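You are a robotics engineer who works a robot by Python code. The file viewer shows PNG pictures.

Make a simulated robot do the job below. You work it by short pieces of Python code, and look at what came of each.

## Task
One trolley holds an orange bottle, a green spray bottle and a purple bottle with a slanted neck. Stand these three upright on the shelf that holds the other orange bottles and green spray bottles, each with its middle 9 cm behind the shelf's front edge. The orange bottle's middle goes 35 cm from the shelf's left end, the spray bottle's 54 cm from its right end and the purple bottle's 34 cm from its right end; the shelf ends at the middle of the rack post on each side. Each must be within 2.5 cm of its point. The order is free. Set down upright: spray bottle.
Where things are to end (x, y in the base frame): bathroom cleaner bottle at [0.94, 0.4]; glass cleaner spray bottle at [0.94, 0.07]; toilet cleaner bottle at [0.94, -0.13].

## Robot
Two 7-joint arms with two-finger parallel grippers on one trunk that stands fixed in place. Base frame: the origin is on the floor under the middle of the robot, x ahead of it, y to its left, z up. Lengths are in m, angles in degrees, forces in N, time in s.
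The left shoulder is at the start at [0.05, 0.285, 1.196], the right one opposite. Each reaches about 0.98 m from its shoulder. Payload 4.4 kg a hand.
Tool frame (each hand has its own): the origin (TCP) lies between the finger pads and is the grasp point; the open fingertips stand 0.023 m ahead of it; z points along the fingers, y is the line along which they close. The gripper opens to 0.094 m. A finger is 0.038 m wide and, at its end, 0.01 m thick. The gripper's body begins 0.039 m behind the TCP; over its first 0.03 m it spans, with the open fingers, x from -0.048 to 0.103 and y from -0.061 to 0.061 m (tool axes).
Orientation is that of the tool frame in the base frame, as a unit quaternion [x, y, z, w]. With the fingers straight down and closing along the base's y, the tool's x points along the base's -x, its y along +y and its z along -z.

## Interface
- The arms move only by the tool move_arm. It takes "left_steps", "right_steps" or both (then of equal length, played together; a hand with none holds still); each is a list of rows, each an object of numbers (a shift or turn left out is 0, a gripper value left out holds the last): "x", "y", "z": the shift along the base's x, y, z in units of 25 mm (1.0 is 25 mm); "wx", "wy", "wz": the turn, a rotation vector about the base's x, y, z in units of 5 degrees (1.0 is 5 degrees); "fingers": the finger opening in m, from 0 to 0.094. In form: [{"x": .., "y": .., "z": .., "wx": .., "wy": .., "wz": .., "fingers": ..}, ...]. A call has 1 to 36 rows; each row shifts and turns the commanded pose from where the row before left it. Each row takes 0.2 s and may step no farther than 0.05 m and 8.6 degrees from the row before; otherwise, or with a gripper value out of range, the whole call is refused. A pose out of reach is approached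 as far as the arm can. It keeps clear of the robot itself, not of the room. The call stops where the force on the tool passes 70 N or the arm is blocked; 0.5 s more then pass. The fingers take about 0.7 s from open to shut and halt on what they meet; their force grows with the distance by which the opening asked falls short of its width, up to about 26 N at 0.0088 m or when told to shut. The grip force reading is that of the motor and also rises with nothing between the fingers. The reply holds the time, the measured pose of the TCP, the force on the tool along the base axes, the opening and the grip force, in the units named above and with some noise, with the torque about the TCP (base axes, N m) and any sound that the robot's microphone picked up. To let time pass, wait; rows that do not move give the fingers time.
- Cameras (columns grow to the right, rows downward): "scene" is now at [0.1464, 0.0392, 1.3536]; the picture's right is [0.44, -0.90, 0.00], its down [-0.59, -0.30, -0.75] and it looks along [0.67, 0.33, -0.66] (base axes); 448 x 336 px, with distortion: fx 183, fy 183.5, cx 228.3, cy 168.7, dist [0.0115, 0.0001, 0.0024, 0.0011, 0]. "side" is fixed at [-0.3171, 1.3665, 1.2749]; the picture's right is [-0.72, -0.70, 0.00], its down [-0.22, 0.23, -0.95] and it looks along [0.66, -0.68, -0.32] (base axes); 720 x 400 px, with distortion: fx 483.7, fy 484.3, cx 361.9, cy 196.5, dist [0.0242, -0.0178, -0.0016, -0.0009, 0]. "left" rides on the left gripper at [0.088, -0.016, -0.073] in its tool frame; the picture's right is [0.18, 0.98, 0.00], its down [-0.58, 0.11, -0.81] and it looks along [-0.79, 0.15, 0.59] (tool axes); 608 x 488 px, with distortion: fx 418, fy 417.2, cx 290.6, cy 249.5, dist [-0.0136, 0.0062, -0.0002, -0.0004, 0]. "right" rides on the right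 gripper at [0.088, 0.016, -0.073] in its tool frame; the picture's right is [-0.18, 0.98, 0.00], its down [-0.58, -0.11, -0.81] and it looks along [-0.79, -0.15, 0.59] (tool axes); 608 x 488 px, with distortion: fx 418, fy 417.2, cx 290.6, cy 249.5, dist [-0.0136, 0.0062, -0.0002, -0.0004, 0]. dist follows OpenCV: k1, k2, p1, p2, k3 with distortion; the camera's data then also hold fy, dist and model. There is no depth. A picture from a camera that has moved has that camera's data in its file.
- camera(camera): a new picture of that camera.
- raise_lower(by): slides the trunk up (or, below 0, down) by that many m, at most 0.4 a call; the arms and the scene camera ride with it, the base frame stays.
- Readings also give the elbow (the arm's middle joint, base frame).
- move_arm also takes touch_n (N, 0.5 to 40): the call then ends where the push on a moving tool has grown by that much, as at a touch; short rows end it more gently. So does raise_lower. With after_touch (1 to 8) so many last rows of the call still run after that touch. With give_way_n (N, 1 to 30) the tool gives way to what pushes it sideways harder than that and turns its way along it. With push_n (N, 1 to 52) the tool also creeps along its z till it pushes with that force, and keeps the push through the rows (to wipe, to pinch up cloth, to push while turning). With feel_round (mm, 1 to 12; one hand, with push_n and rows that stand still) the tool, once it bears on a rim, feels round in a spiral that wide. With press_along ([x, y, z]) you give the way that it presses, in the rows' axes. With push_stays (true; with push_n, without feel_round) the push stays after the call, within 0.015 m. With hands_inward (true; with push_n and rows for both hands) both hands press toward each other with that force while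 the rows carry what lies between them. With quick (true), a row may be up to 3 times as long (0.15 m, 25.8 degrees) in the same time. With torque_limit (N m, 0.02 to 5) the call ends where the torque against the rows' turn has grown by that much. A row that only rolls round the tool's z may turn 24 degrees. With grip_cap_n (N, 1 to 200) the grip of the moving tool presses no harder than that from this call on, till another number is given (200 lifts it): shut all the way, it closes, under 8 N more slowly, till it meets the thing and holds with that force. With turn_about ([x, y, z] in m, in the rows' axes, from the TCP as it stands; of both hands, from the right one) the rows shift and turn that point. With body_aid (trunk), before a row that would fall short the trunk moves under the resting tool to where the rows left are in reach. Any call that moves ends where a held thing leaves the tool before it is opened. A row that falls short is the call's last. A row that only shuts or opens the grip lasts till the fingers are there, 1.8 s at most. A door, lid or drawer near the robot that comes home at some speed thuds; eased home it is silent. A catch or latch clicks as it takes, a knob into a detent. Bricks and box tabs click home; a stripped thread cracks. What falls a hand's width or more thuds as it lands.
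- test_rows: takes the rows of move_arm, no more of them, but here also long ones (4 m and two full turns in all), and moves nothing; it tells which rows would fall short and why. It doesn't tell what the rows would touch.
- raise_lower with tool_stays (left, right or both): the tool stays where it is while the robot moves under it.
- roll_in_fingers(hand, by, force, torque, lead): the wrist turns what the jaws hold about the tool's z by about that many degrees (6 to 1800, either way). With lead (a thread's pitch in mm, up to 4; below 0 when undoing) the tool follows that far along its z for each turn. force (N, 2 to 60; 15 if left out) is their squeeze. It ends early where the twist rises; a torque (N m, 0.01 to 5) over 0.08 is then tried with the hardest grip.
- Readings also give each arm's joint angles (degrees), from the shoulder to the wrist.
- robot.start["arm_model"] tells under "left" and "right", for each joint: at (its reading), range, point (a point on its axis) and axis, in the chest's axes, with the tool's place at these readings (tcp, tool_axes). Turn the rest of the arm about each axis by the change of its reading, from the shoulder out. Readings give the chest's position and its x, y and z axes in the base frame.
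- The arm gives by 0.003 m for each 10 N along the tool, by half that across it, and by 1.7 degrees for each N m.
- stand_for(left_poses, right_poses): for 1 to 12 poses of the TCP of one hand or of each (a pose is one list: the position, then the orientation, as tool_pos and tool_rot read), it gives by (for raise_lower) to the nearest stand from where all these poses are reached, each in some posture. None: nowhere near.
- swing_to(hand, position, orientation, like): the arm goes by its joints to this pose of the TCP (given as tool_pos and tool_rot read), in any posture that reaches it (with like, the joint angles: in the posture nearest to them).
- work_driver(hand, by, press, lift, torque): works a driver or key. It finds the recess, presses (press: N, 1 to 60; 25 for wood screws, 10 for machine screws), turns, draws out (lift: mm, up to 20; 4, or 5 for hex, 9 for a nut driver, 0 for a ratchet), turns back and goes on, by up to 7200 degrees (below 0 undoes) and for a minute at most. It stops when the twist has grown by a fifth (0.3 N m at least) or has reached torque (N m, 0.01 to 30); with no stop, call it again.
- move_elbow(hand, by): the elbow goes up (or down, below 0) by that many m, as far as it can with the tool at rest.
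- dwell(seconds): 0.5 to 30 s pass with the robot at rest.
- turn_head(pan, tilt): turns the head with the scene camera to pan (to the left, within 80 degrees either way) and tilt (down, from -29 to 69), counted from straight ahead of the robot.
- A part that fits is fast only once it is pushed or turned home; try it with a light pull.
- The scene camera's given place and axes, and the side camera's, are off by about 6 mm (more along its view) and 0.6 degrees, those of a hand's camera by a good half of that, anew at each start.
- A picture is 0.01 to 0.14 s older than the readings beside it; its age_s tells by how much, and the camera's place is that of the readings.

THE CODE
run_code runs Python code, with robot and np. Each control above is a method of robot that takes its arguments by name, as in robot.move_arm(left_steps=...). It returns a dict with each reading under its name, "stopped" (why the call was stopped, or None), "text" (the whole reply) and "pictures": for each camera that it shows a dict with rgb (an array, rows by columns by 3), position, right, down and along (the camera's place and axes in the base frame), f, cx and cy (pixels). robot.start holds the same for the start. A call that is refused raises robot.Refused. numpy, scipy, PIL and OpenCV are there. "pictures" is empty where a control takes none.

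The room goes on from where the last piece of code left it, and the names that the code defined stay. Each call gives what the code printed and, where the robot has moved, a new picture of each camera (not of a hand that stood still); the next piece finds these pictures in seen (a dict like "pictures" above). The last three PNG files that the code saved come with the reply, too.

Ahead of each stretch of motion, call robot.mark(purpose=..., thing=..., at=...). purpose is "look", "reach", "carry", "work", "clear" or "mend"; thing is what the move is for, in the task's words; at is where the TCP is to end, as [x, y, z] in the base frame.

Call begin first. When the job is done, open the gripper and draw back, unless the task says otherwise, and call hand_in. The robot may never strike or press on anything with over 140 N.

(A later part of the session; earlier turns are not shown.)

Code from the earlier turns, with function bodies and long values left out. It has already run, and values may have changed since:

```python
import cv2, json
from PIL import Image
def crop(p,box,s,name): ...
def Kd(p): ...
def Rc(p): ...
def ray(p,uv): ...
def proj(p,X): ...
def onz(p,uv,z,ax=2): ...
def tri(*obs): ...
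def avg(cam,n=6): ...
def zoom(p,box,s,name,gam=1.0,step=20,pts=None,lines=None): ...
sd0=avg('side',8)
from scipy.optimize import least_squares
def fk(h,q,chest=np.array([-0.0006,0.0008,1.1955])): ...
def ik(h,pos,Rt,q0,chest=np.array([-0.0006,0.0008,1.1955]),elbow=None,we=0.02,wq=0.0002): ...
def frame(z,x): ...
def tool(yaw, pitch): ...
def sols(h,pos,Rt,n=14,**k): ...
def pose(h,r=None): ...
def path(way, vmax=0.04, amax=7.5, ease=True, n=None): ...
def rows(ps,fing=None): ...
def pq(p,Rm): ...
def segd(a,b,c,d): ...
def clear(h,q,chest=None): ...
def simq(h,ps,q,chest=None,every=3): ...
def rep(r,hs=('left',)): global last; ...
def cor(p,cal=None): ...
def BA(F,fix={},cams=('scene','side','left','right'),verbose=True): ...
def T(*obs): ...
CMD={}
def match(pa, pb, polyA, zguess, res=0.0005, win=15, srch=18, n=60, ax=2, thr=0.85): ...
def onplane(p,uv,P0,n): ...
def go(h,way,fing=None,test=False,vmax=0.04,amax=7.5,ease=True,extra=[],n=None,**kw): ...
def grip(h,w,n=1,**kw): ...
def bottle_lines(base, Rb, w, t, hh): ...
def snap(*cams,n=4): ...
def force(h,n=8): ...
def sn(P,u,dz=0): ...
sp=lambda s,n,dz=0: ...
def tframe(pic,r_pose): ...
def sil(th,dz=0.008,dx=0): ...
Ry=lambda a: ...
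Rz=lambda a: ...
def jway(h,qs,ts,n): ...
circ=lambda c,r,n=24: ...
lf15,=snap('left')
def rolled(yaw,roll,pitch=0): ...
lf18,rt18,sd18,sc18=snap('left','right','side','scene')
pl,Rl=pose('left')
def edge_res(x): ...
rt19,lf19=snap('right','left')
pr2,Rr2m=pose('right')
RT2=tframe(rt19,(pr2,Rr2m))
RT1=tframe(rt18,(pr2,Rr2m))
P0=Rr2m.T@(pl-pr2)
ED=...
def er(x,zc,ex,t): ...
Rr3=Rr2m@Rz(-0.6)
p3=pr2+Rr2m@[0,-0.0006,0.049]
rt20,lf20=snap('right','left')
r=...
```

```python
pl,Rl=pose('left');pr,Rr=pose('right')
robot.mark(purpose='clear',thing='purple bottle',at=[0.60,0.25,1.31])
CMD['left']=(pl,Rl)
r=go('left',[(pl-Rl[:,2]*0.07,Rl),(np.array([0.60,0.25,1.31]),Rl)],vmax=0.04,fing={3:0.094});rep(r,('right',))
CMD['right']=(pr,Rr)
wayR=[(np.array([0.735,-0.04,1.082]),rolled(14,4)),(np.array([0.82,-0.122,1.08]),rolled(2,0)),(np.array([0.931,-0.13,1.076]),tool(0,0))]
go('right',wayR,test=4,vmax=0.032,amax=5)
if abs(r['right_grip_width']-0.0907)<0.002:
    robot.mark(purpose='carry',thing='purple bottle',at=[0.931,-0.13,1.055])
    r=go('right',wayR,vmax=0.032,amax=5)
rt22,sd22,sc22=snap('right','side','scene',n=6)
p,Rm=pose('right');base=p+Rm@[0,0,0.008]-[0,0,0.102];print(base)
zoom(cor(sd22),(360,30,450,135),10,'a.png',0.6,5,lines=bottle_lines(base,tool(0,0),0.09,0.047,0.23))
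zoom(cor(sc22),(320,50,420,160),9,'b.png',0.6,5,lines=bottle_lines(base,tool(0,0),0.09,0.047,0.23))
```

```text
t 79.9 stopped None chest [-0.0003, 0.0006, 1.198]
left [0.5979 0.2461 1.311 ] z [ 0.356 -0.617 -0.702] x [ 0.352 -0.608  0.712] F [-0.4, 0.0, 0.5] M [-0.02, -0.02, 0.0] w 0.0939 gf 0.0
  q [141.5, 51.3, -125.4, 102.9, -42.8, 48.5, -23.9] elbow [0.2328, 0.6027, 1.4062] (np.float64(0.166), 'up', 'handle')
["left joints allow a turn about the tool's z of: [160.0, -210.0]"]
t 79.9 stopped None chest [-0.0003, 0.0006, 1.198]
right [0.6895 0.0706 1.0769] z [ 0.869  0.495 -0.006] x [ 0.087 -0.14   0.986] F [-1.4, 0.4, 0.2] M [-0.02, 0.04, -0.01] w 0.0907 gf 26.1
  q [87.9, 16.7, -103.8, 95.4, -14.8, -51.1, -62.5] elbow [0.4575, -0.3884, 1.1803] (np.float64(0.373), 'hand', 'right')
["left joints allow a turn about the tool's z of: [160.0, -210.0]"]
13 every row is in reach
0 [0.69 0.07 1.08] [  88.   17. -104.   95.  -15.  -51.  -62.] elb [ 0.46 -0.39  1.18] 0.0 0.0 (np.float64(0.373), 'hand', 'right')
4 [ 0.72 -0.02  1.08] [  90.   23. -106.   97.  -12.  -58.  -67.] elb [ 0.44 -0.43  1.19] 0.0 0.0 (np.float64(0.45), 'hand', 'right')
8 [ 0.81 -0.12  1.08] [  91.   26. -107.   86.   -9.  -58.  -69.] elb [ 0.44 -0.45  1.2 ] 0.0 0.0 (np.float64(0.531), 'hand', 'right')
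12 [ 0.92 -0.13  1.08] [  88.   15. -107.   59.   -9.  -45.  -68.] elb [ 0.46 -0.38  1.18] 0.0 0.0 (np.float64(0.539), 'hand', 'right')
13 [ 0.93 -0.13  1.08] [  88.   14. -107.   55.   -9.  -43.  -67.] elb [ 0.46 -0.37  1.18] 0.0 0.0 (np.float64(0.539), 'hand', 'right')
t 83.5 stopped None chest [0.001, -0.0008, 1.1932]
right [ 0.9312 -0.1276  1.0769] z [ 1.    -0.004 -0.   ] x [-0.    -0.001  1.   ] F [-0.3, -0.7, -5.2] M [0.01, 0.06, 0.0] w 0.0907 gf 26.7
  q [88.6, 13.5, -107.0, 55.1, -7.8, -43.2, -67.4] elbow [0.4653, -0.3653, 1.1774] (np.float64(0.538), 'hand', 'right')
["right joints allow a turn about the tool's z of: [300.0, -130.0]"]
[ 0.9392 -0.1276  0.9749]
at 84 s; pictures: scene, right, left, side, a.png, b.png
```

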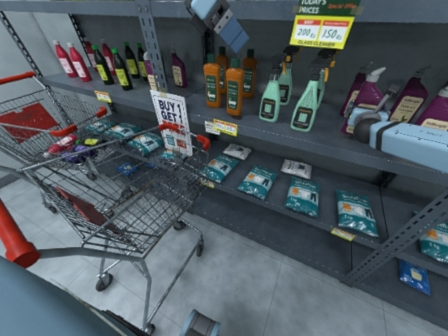

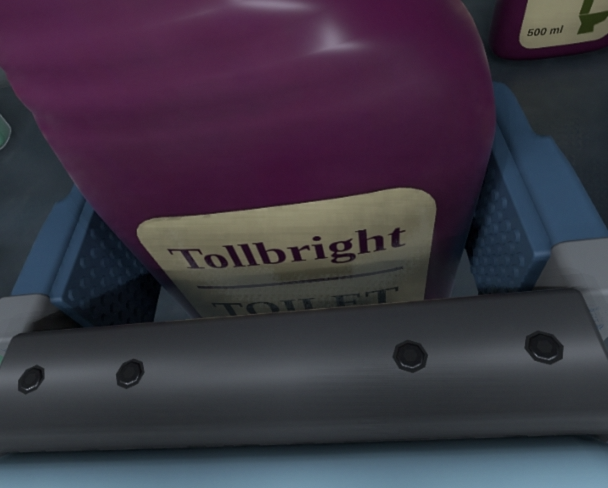

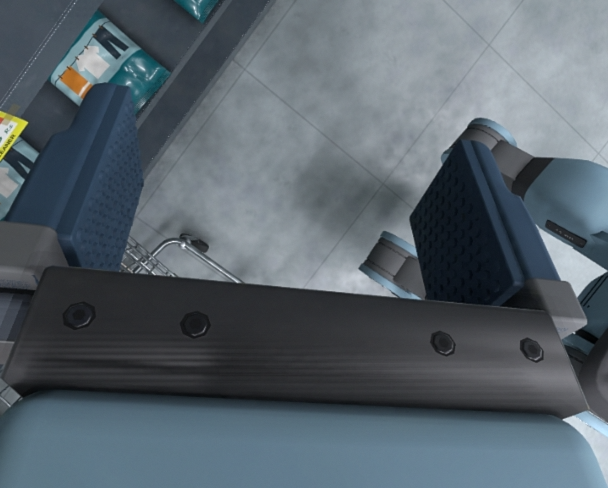

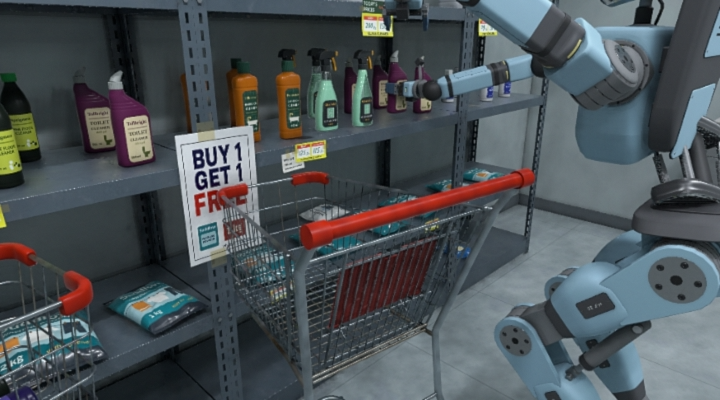

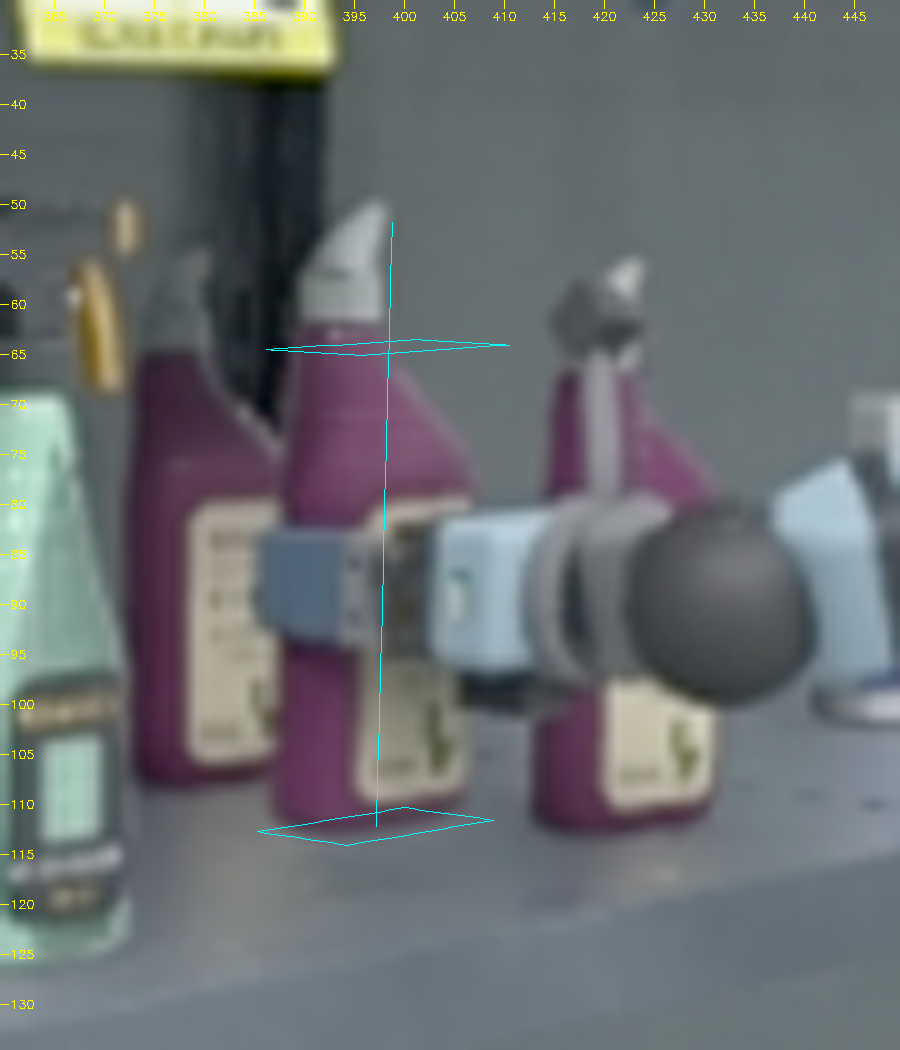

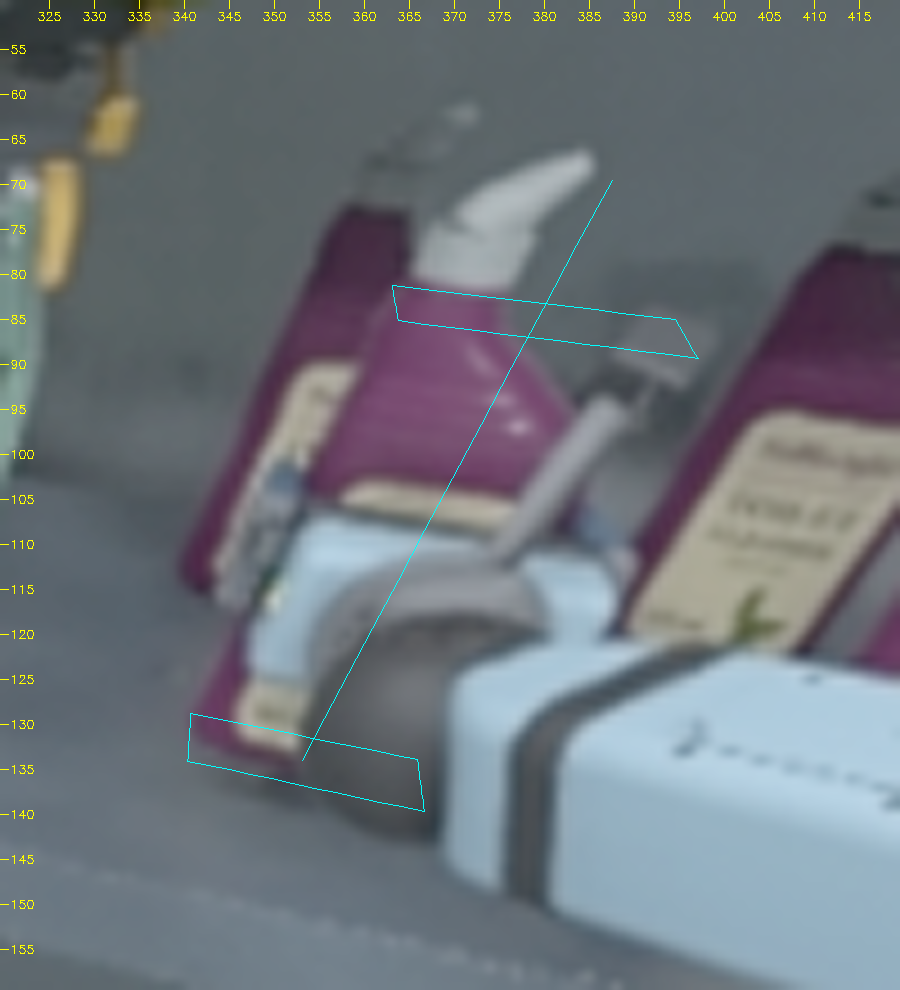

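```python
r=robot.move_arm(right_steps=[{'y':-0.05,'z':-0.2},{'y':-0.04,'z':-0.2},{'z':-0.2}]+[{'z':-0.14}]*6+[{'z':-0.07},{},{}],touch_n=4,after_touch=3);rep(r,('right',))
rt23,sd23=snap('right','side')
zoom(cor(sd23),(360,30,450,135),8,'a.png',0.6,5,lines=bottle_lines(np.array([0.94,-0.13,0.952]),tool(0,0),0.09,0.047,0.23))
```

```text
t 86.4 stopped None chest [0.0005, -0.0005, 1.1932]
right [ 0.9333 -0.1294  1.0475] z [ 1.    -0.006 -0.   ] x [-0.  0.  1.] F [0.0, 0.1, 0.5] M [-0.06, 0.04, -0.02] w 0.0907 gf 26.0
  q [86.1, 12.8, -106.8, 52.8, -11.1, -42.6, -65.1] elbow [0.4626, -0.3603, 1.1577] (np.float64(0.531), 'hand', 'right')
["right joints allow a turn about the tool's z of: [310.0, -130.0]", 'a touch in row 9; it went on from row 10']
at 86 s; pictures: scene, right, side, a.png
```

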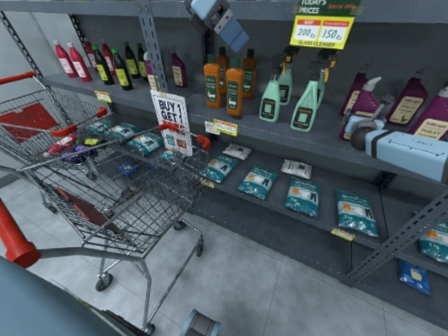

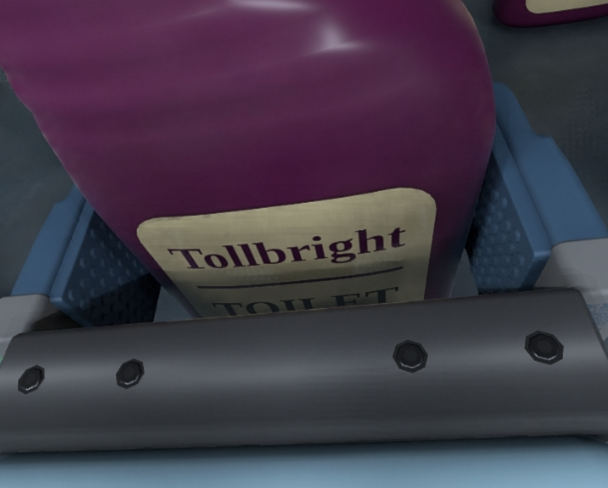

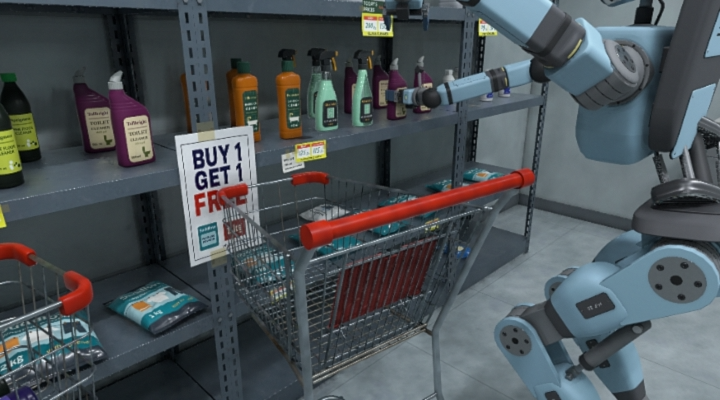

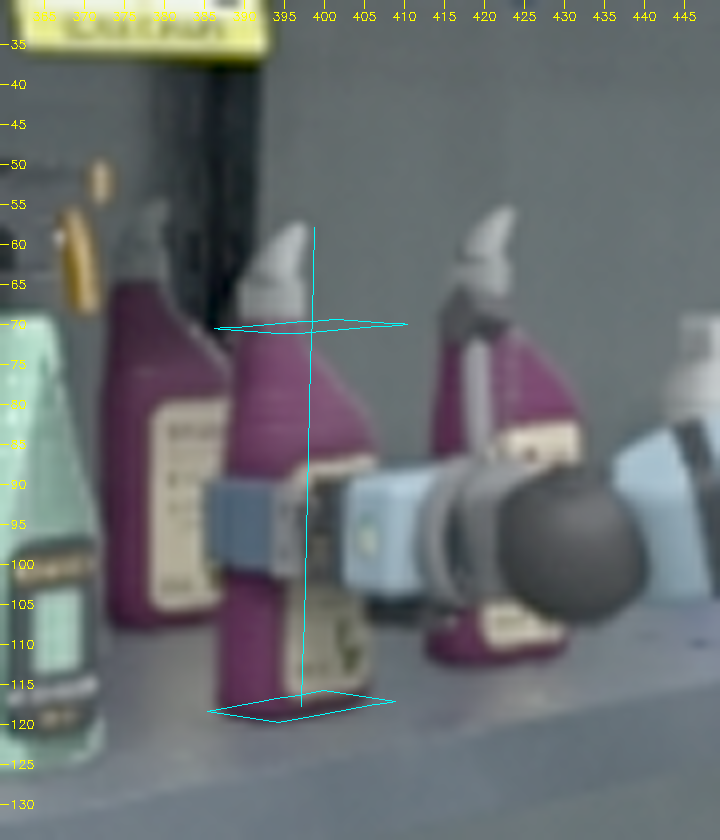

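```python
robot.mark(purpose='clear',thing='purple bottle',at=[0.76,-0.13,1.09])
r=robot.move_arm(right_steps=[{'fingers':0.094},{},{}]);rep(r,('right',))
rt24,=snap('right');pa=pose('right')
r=robot.move_arm(right_steps=[{'x':-0.1,'z':0.1},{'x':-0.15,'z':0.12},{'x':-0.15,'z':0.12}],touch_n=2);rep(r,('right',))
rt25,sd25=snap('right','side');pb=pose('right')
# where the label should show if the bottle has stayed put
X=[onz(cor(rt24),u,0.918,0) for u in[(309,229),(170,250),(404,232),(260,275)]]
zoom(cor(rt24),(0,0,608,330),1.6,'a.png',0.8,0,pts=X);zoom(cor(rt25),(0,0,608,330),1.6,'b.png',0.8,0,pts=X)
zoom(cor(sd25),(360,30,450,135),8,'c.png',0.6,5,lines=bottle_lines(np.array([0.94,-0.13,0.952]),tool(0,0),0.09,0.047,0.23))
```

```text
t 87.6 stopped None chest [0.0008, -0.0001, 1.1929]
right [ 0.9335 -0.1293  1.0475] z [ 1.    -0.004 -0.   ] x [-0.    -0.001  1.   ] F [0.5, 0.5, 0.7] M [0.0, 0.03, -0.05] w 0.0941 gf 0.0
  q [86.1, 12.7, -106.8, 52.8, -10.9, -42.5, -65.3] elbow [0.4616, -0.3574, 1.1576] (np.float64(0.529), 'hand', 'right')
["right joints allow a turn about the tool's z of: [310.0, -130.0]"]
t 88.6 stopped None chest [0.0007, -0.0001, 1.1929]
right [ 0.9224 -0.1312  1.0573] z [ 1.    -0.004  0.008] x [-0.009 -0.007  1.   ] F [-1.2, -0.2, 0.2] M [-0.02, -0.02, -0.01] w 0.0941 gf 0.0
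  q [86.9, 14.5, -106.5, 56.9, -10.6, -44.7, -66.0] elbow [0.4602, -0.3725, 1.1651] (np.float64(0.532), 'hand', 'right')
["right joints allow a turn about the tool's z of: [300.0, -130.0]"]
at 89 s; pictures: scene, right, side, a.png, b.png, c.png
```

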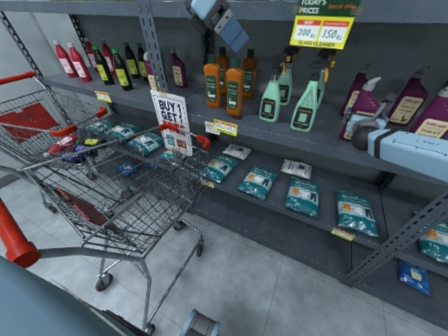

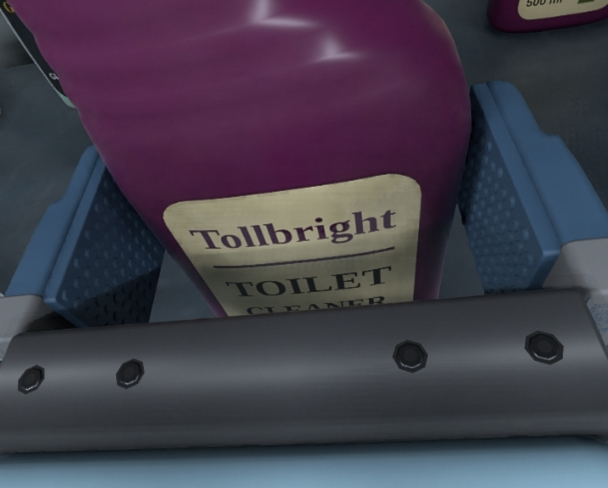

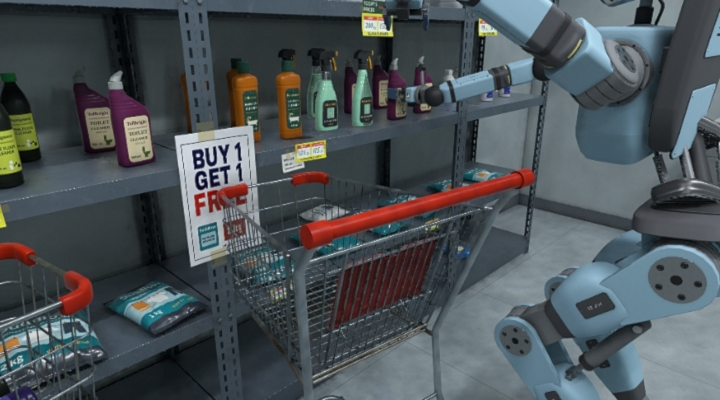

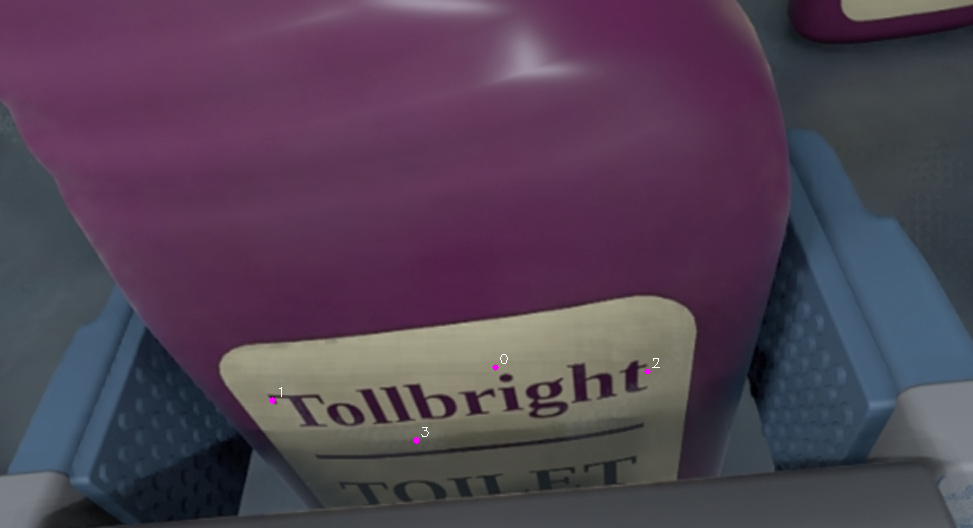

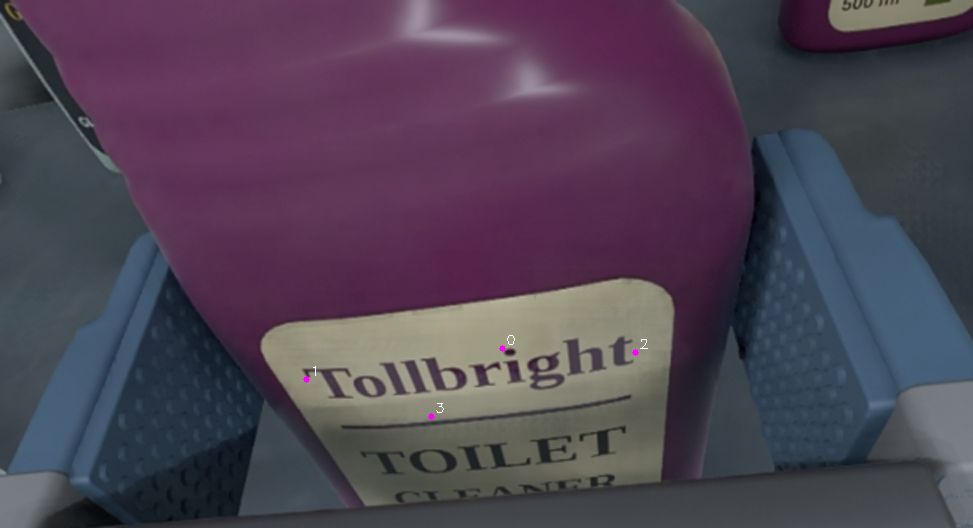

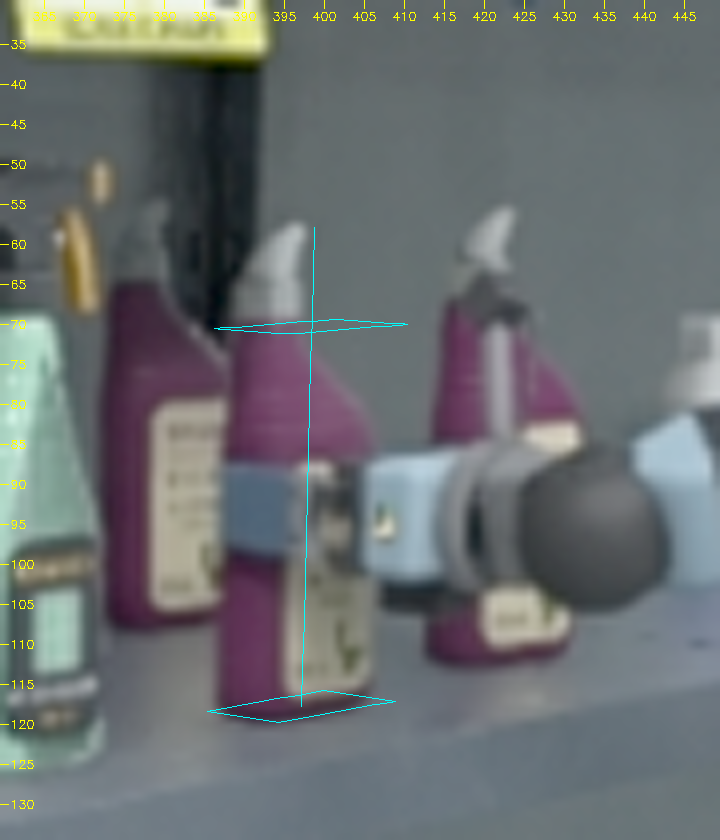

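```python
rw=[{'x':-0.2,'y':0.06,'z':0.1},{'x':-0.3,'y':0.02,'z':0.1},{'x':-0.45,'z':0.12},{'x':-0.7,'z':0.15},{'x':-1.1,'z':0.2},{'x':-1.4,'z':0.2},{'x':-1.4,'z':0.2},{'x':-1.1,'z':0.15},{'x':-0.5,'z':0.05}]
r=robot.move_arm(right_steps=rw);rep(r,('right','left'))
rt26,sd26,sc26=snap('right','side','scene',n=8)
Ls=sum([bottle_lines(np.array([0.94,y,0.951]),tool(0,0),w,0.046,h) for y,w,h in[(0.40,.075,.24),(0.07,.088,.27),(-0.13,.09,.23)]],[])
zoom(cor(sd26),(170,20,490,170),4.5,'a.png',0.7,10,lines=Ls)
zoom(cor(sc26),(150,20,448,170),4.8,'b.png',0.7,10,lines=Ls)
zoom(cor(rt26),(0,0,608,330),2.2,'c.png',0.7,20,lines=Ls+[[[0.85,-0.47,0.951],[0.85,0.3,0.951]]])
```

```text
t 90.9 stopped None chest [0.0001, -0.0002, 1.1955]
right [ 0.7408 -0.1301  1.0867] z [ 1.    -0.007  0.008] x [-0.009 -0.004  1.   ] F [-0.4, 0.3, 0.2] M [0.02, -0.02, 0.0] w 0.0941 gf 0.1
  q [91.1, 30.2, -106.7, 99.0, -8.1, -70.1, -72.4] elbow [0.4245, -0.4763, 1.199] (np.float64(0.534), 'hand', 'right')
left [0.5964 0.2457 1.3119] z [ 0.358 -0.616 -0.702] x [ 0.351 -0.608  0.712] F [-1.0, -0.1, 0.7] M [-0.02, -0.04, 0.01] w 0.0939 gf 0.0
  q [141.4, 51.3, -125.1, 102.8, -42.9, 48.7, -23.7] elbow [0.231, 0.6023, 1.405] (np.float64(0.164), 'up', 'handle')
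["right joints allow a turn about the tool's z of: [300.0, -130.0]"]
at 91 s; pictures: scene, right, side, a.png, b.png, c.png
```

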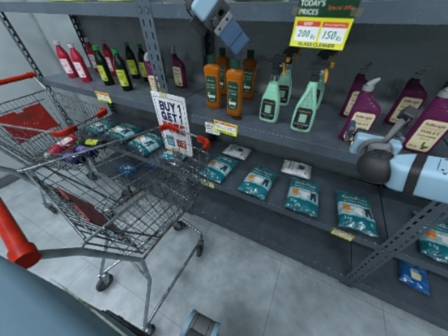

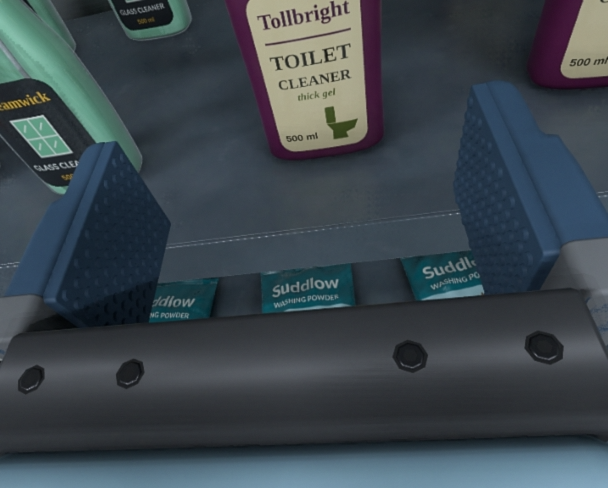

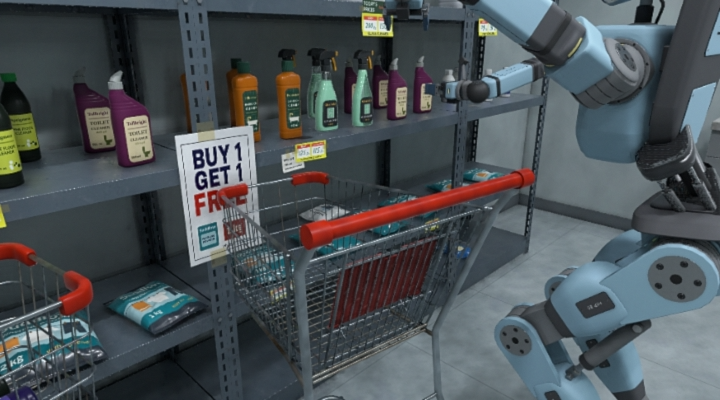

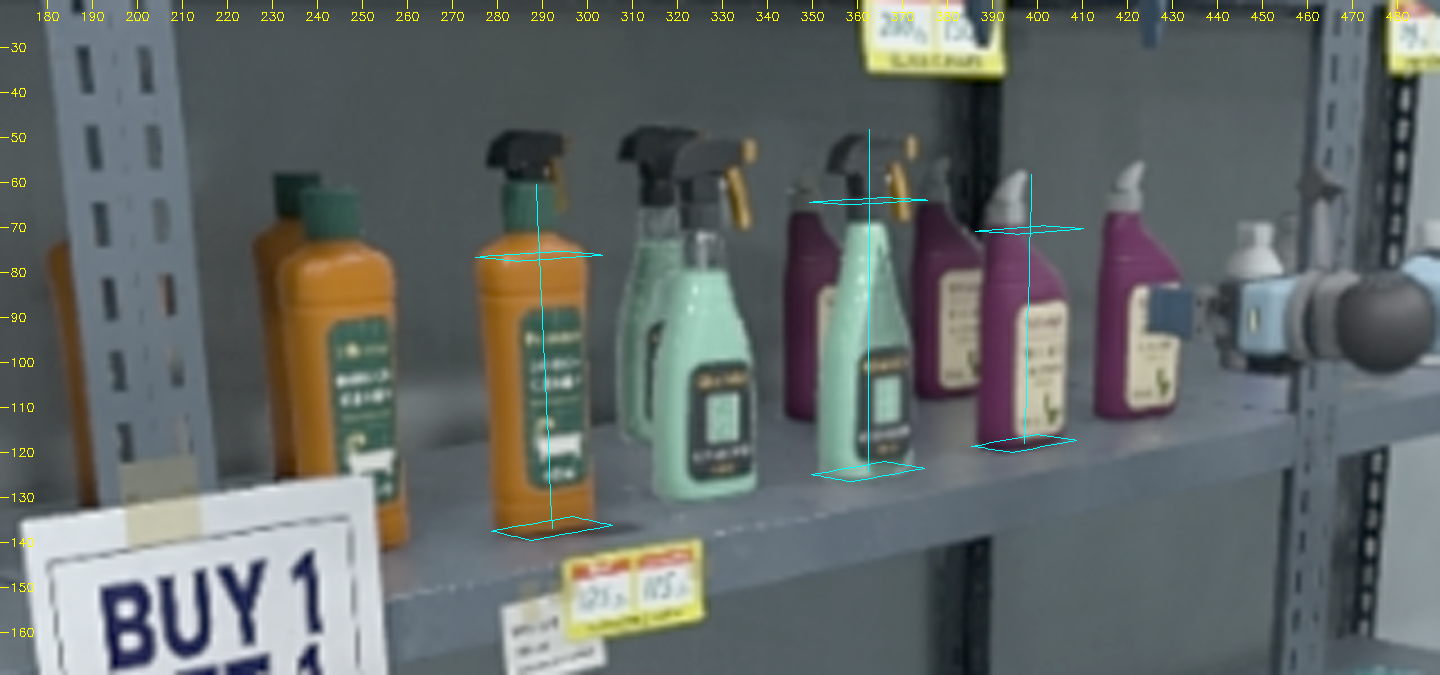

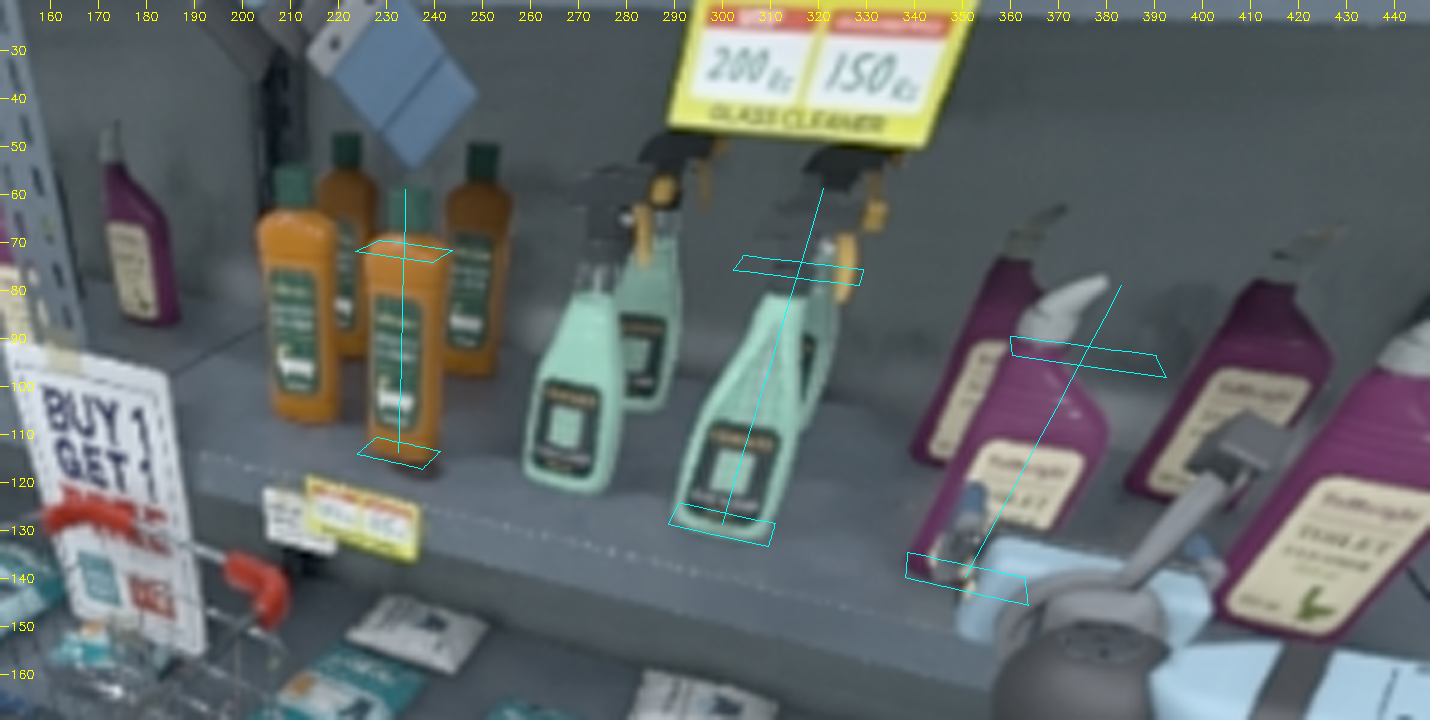

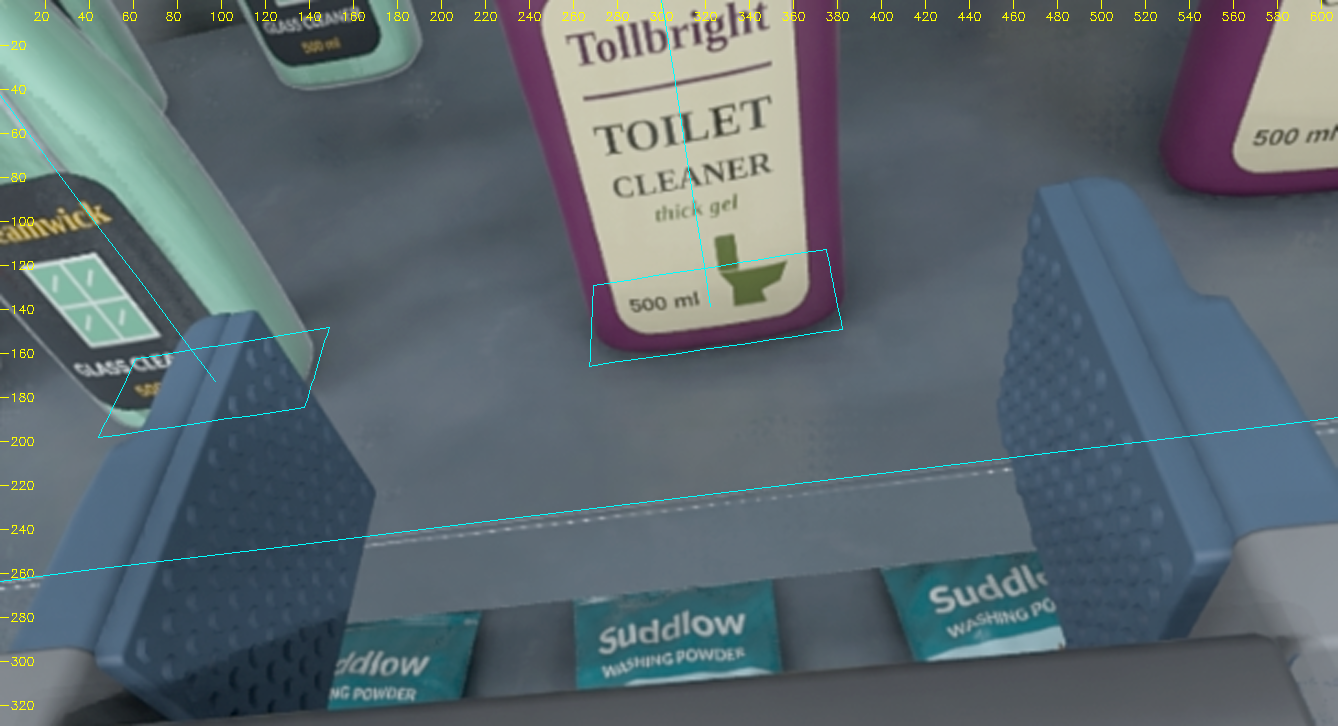

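```python
SD,SC,RR=cor(sd26),cor(sc26),cor(rt26)
yl=np.mean([onz(SD,(196,60),0.848,0)[1],onz(SC,(155,55),0.848,0)[1]]);yr=onz(SD,(468,60),0.848,0)[1];print('posts',yl,yr)
o=T((sc26,(234.5,59.5)),(sd26,(287,60)))[0];s_=T((rt26,(41,136)),(sd26,(366.5,108)))[0]+[0.024,0,0];pu=T((rt26,(316,94)),(sd26,(400.7,106)))[0]+[0.023,0,0]
print('orange',o[:2],'from left',yl-o[1]);print('spray',s_[:2],'from right',s_[1]-yr);print('purple',pu[:2],'from right',pu[1]-yr)
d=np.abs(cv2.GaussianBlur(sd26['rgb'].astype(np.float32),(0,0),1)-cv2.GaussianBlur(sd0['rgb'].astype(np.float32),(0,0),1)).max(2)
Image.fromarray(cv2.resize(np.clip(d*5,0,255).astype(np.uint8),None,fx=1.7,fy=1.7)).save('a.png')
```

```text
posts 0.7493631051582794 -0.4735783910971689
orange [0.9467 0.401 ] from left 0.3483250164145038
spray [0.9408 0.0724] from right 0.5460170839604704
purple [ 0.9486 -0.1314] from right 0.34214241029209824
at 91 s; pictures: a.png
```

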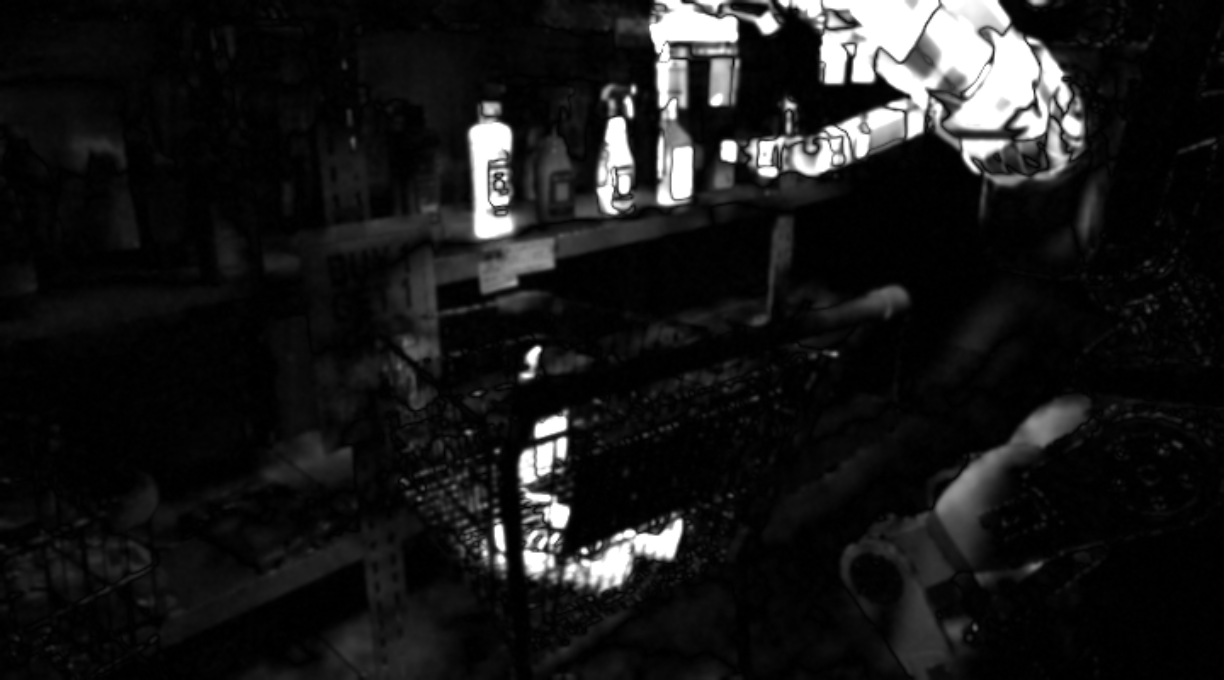

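Request:
hand_in()

```text
Handed in.
```

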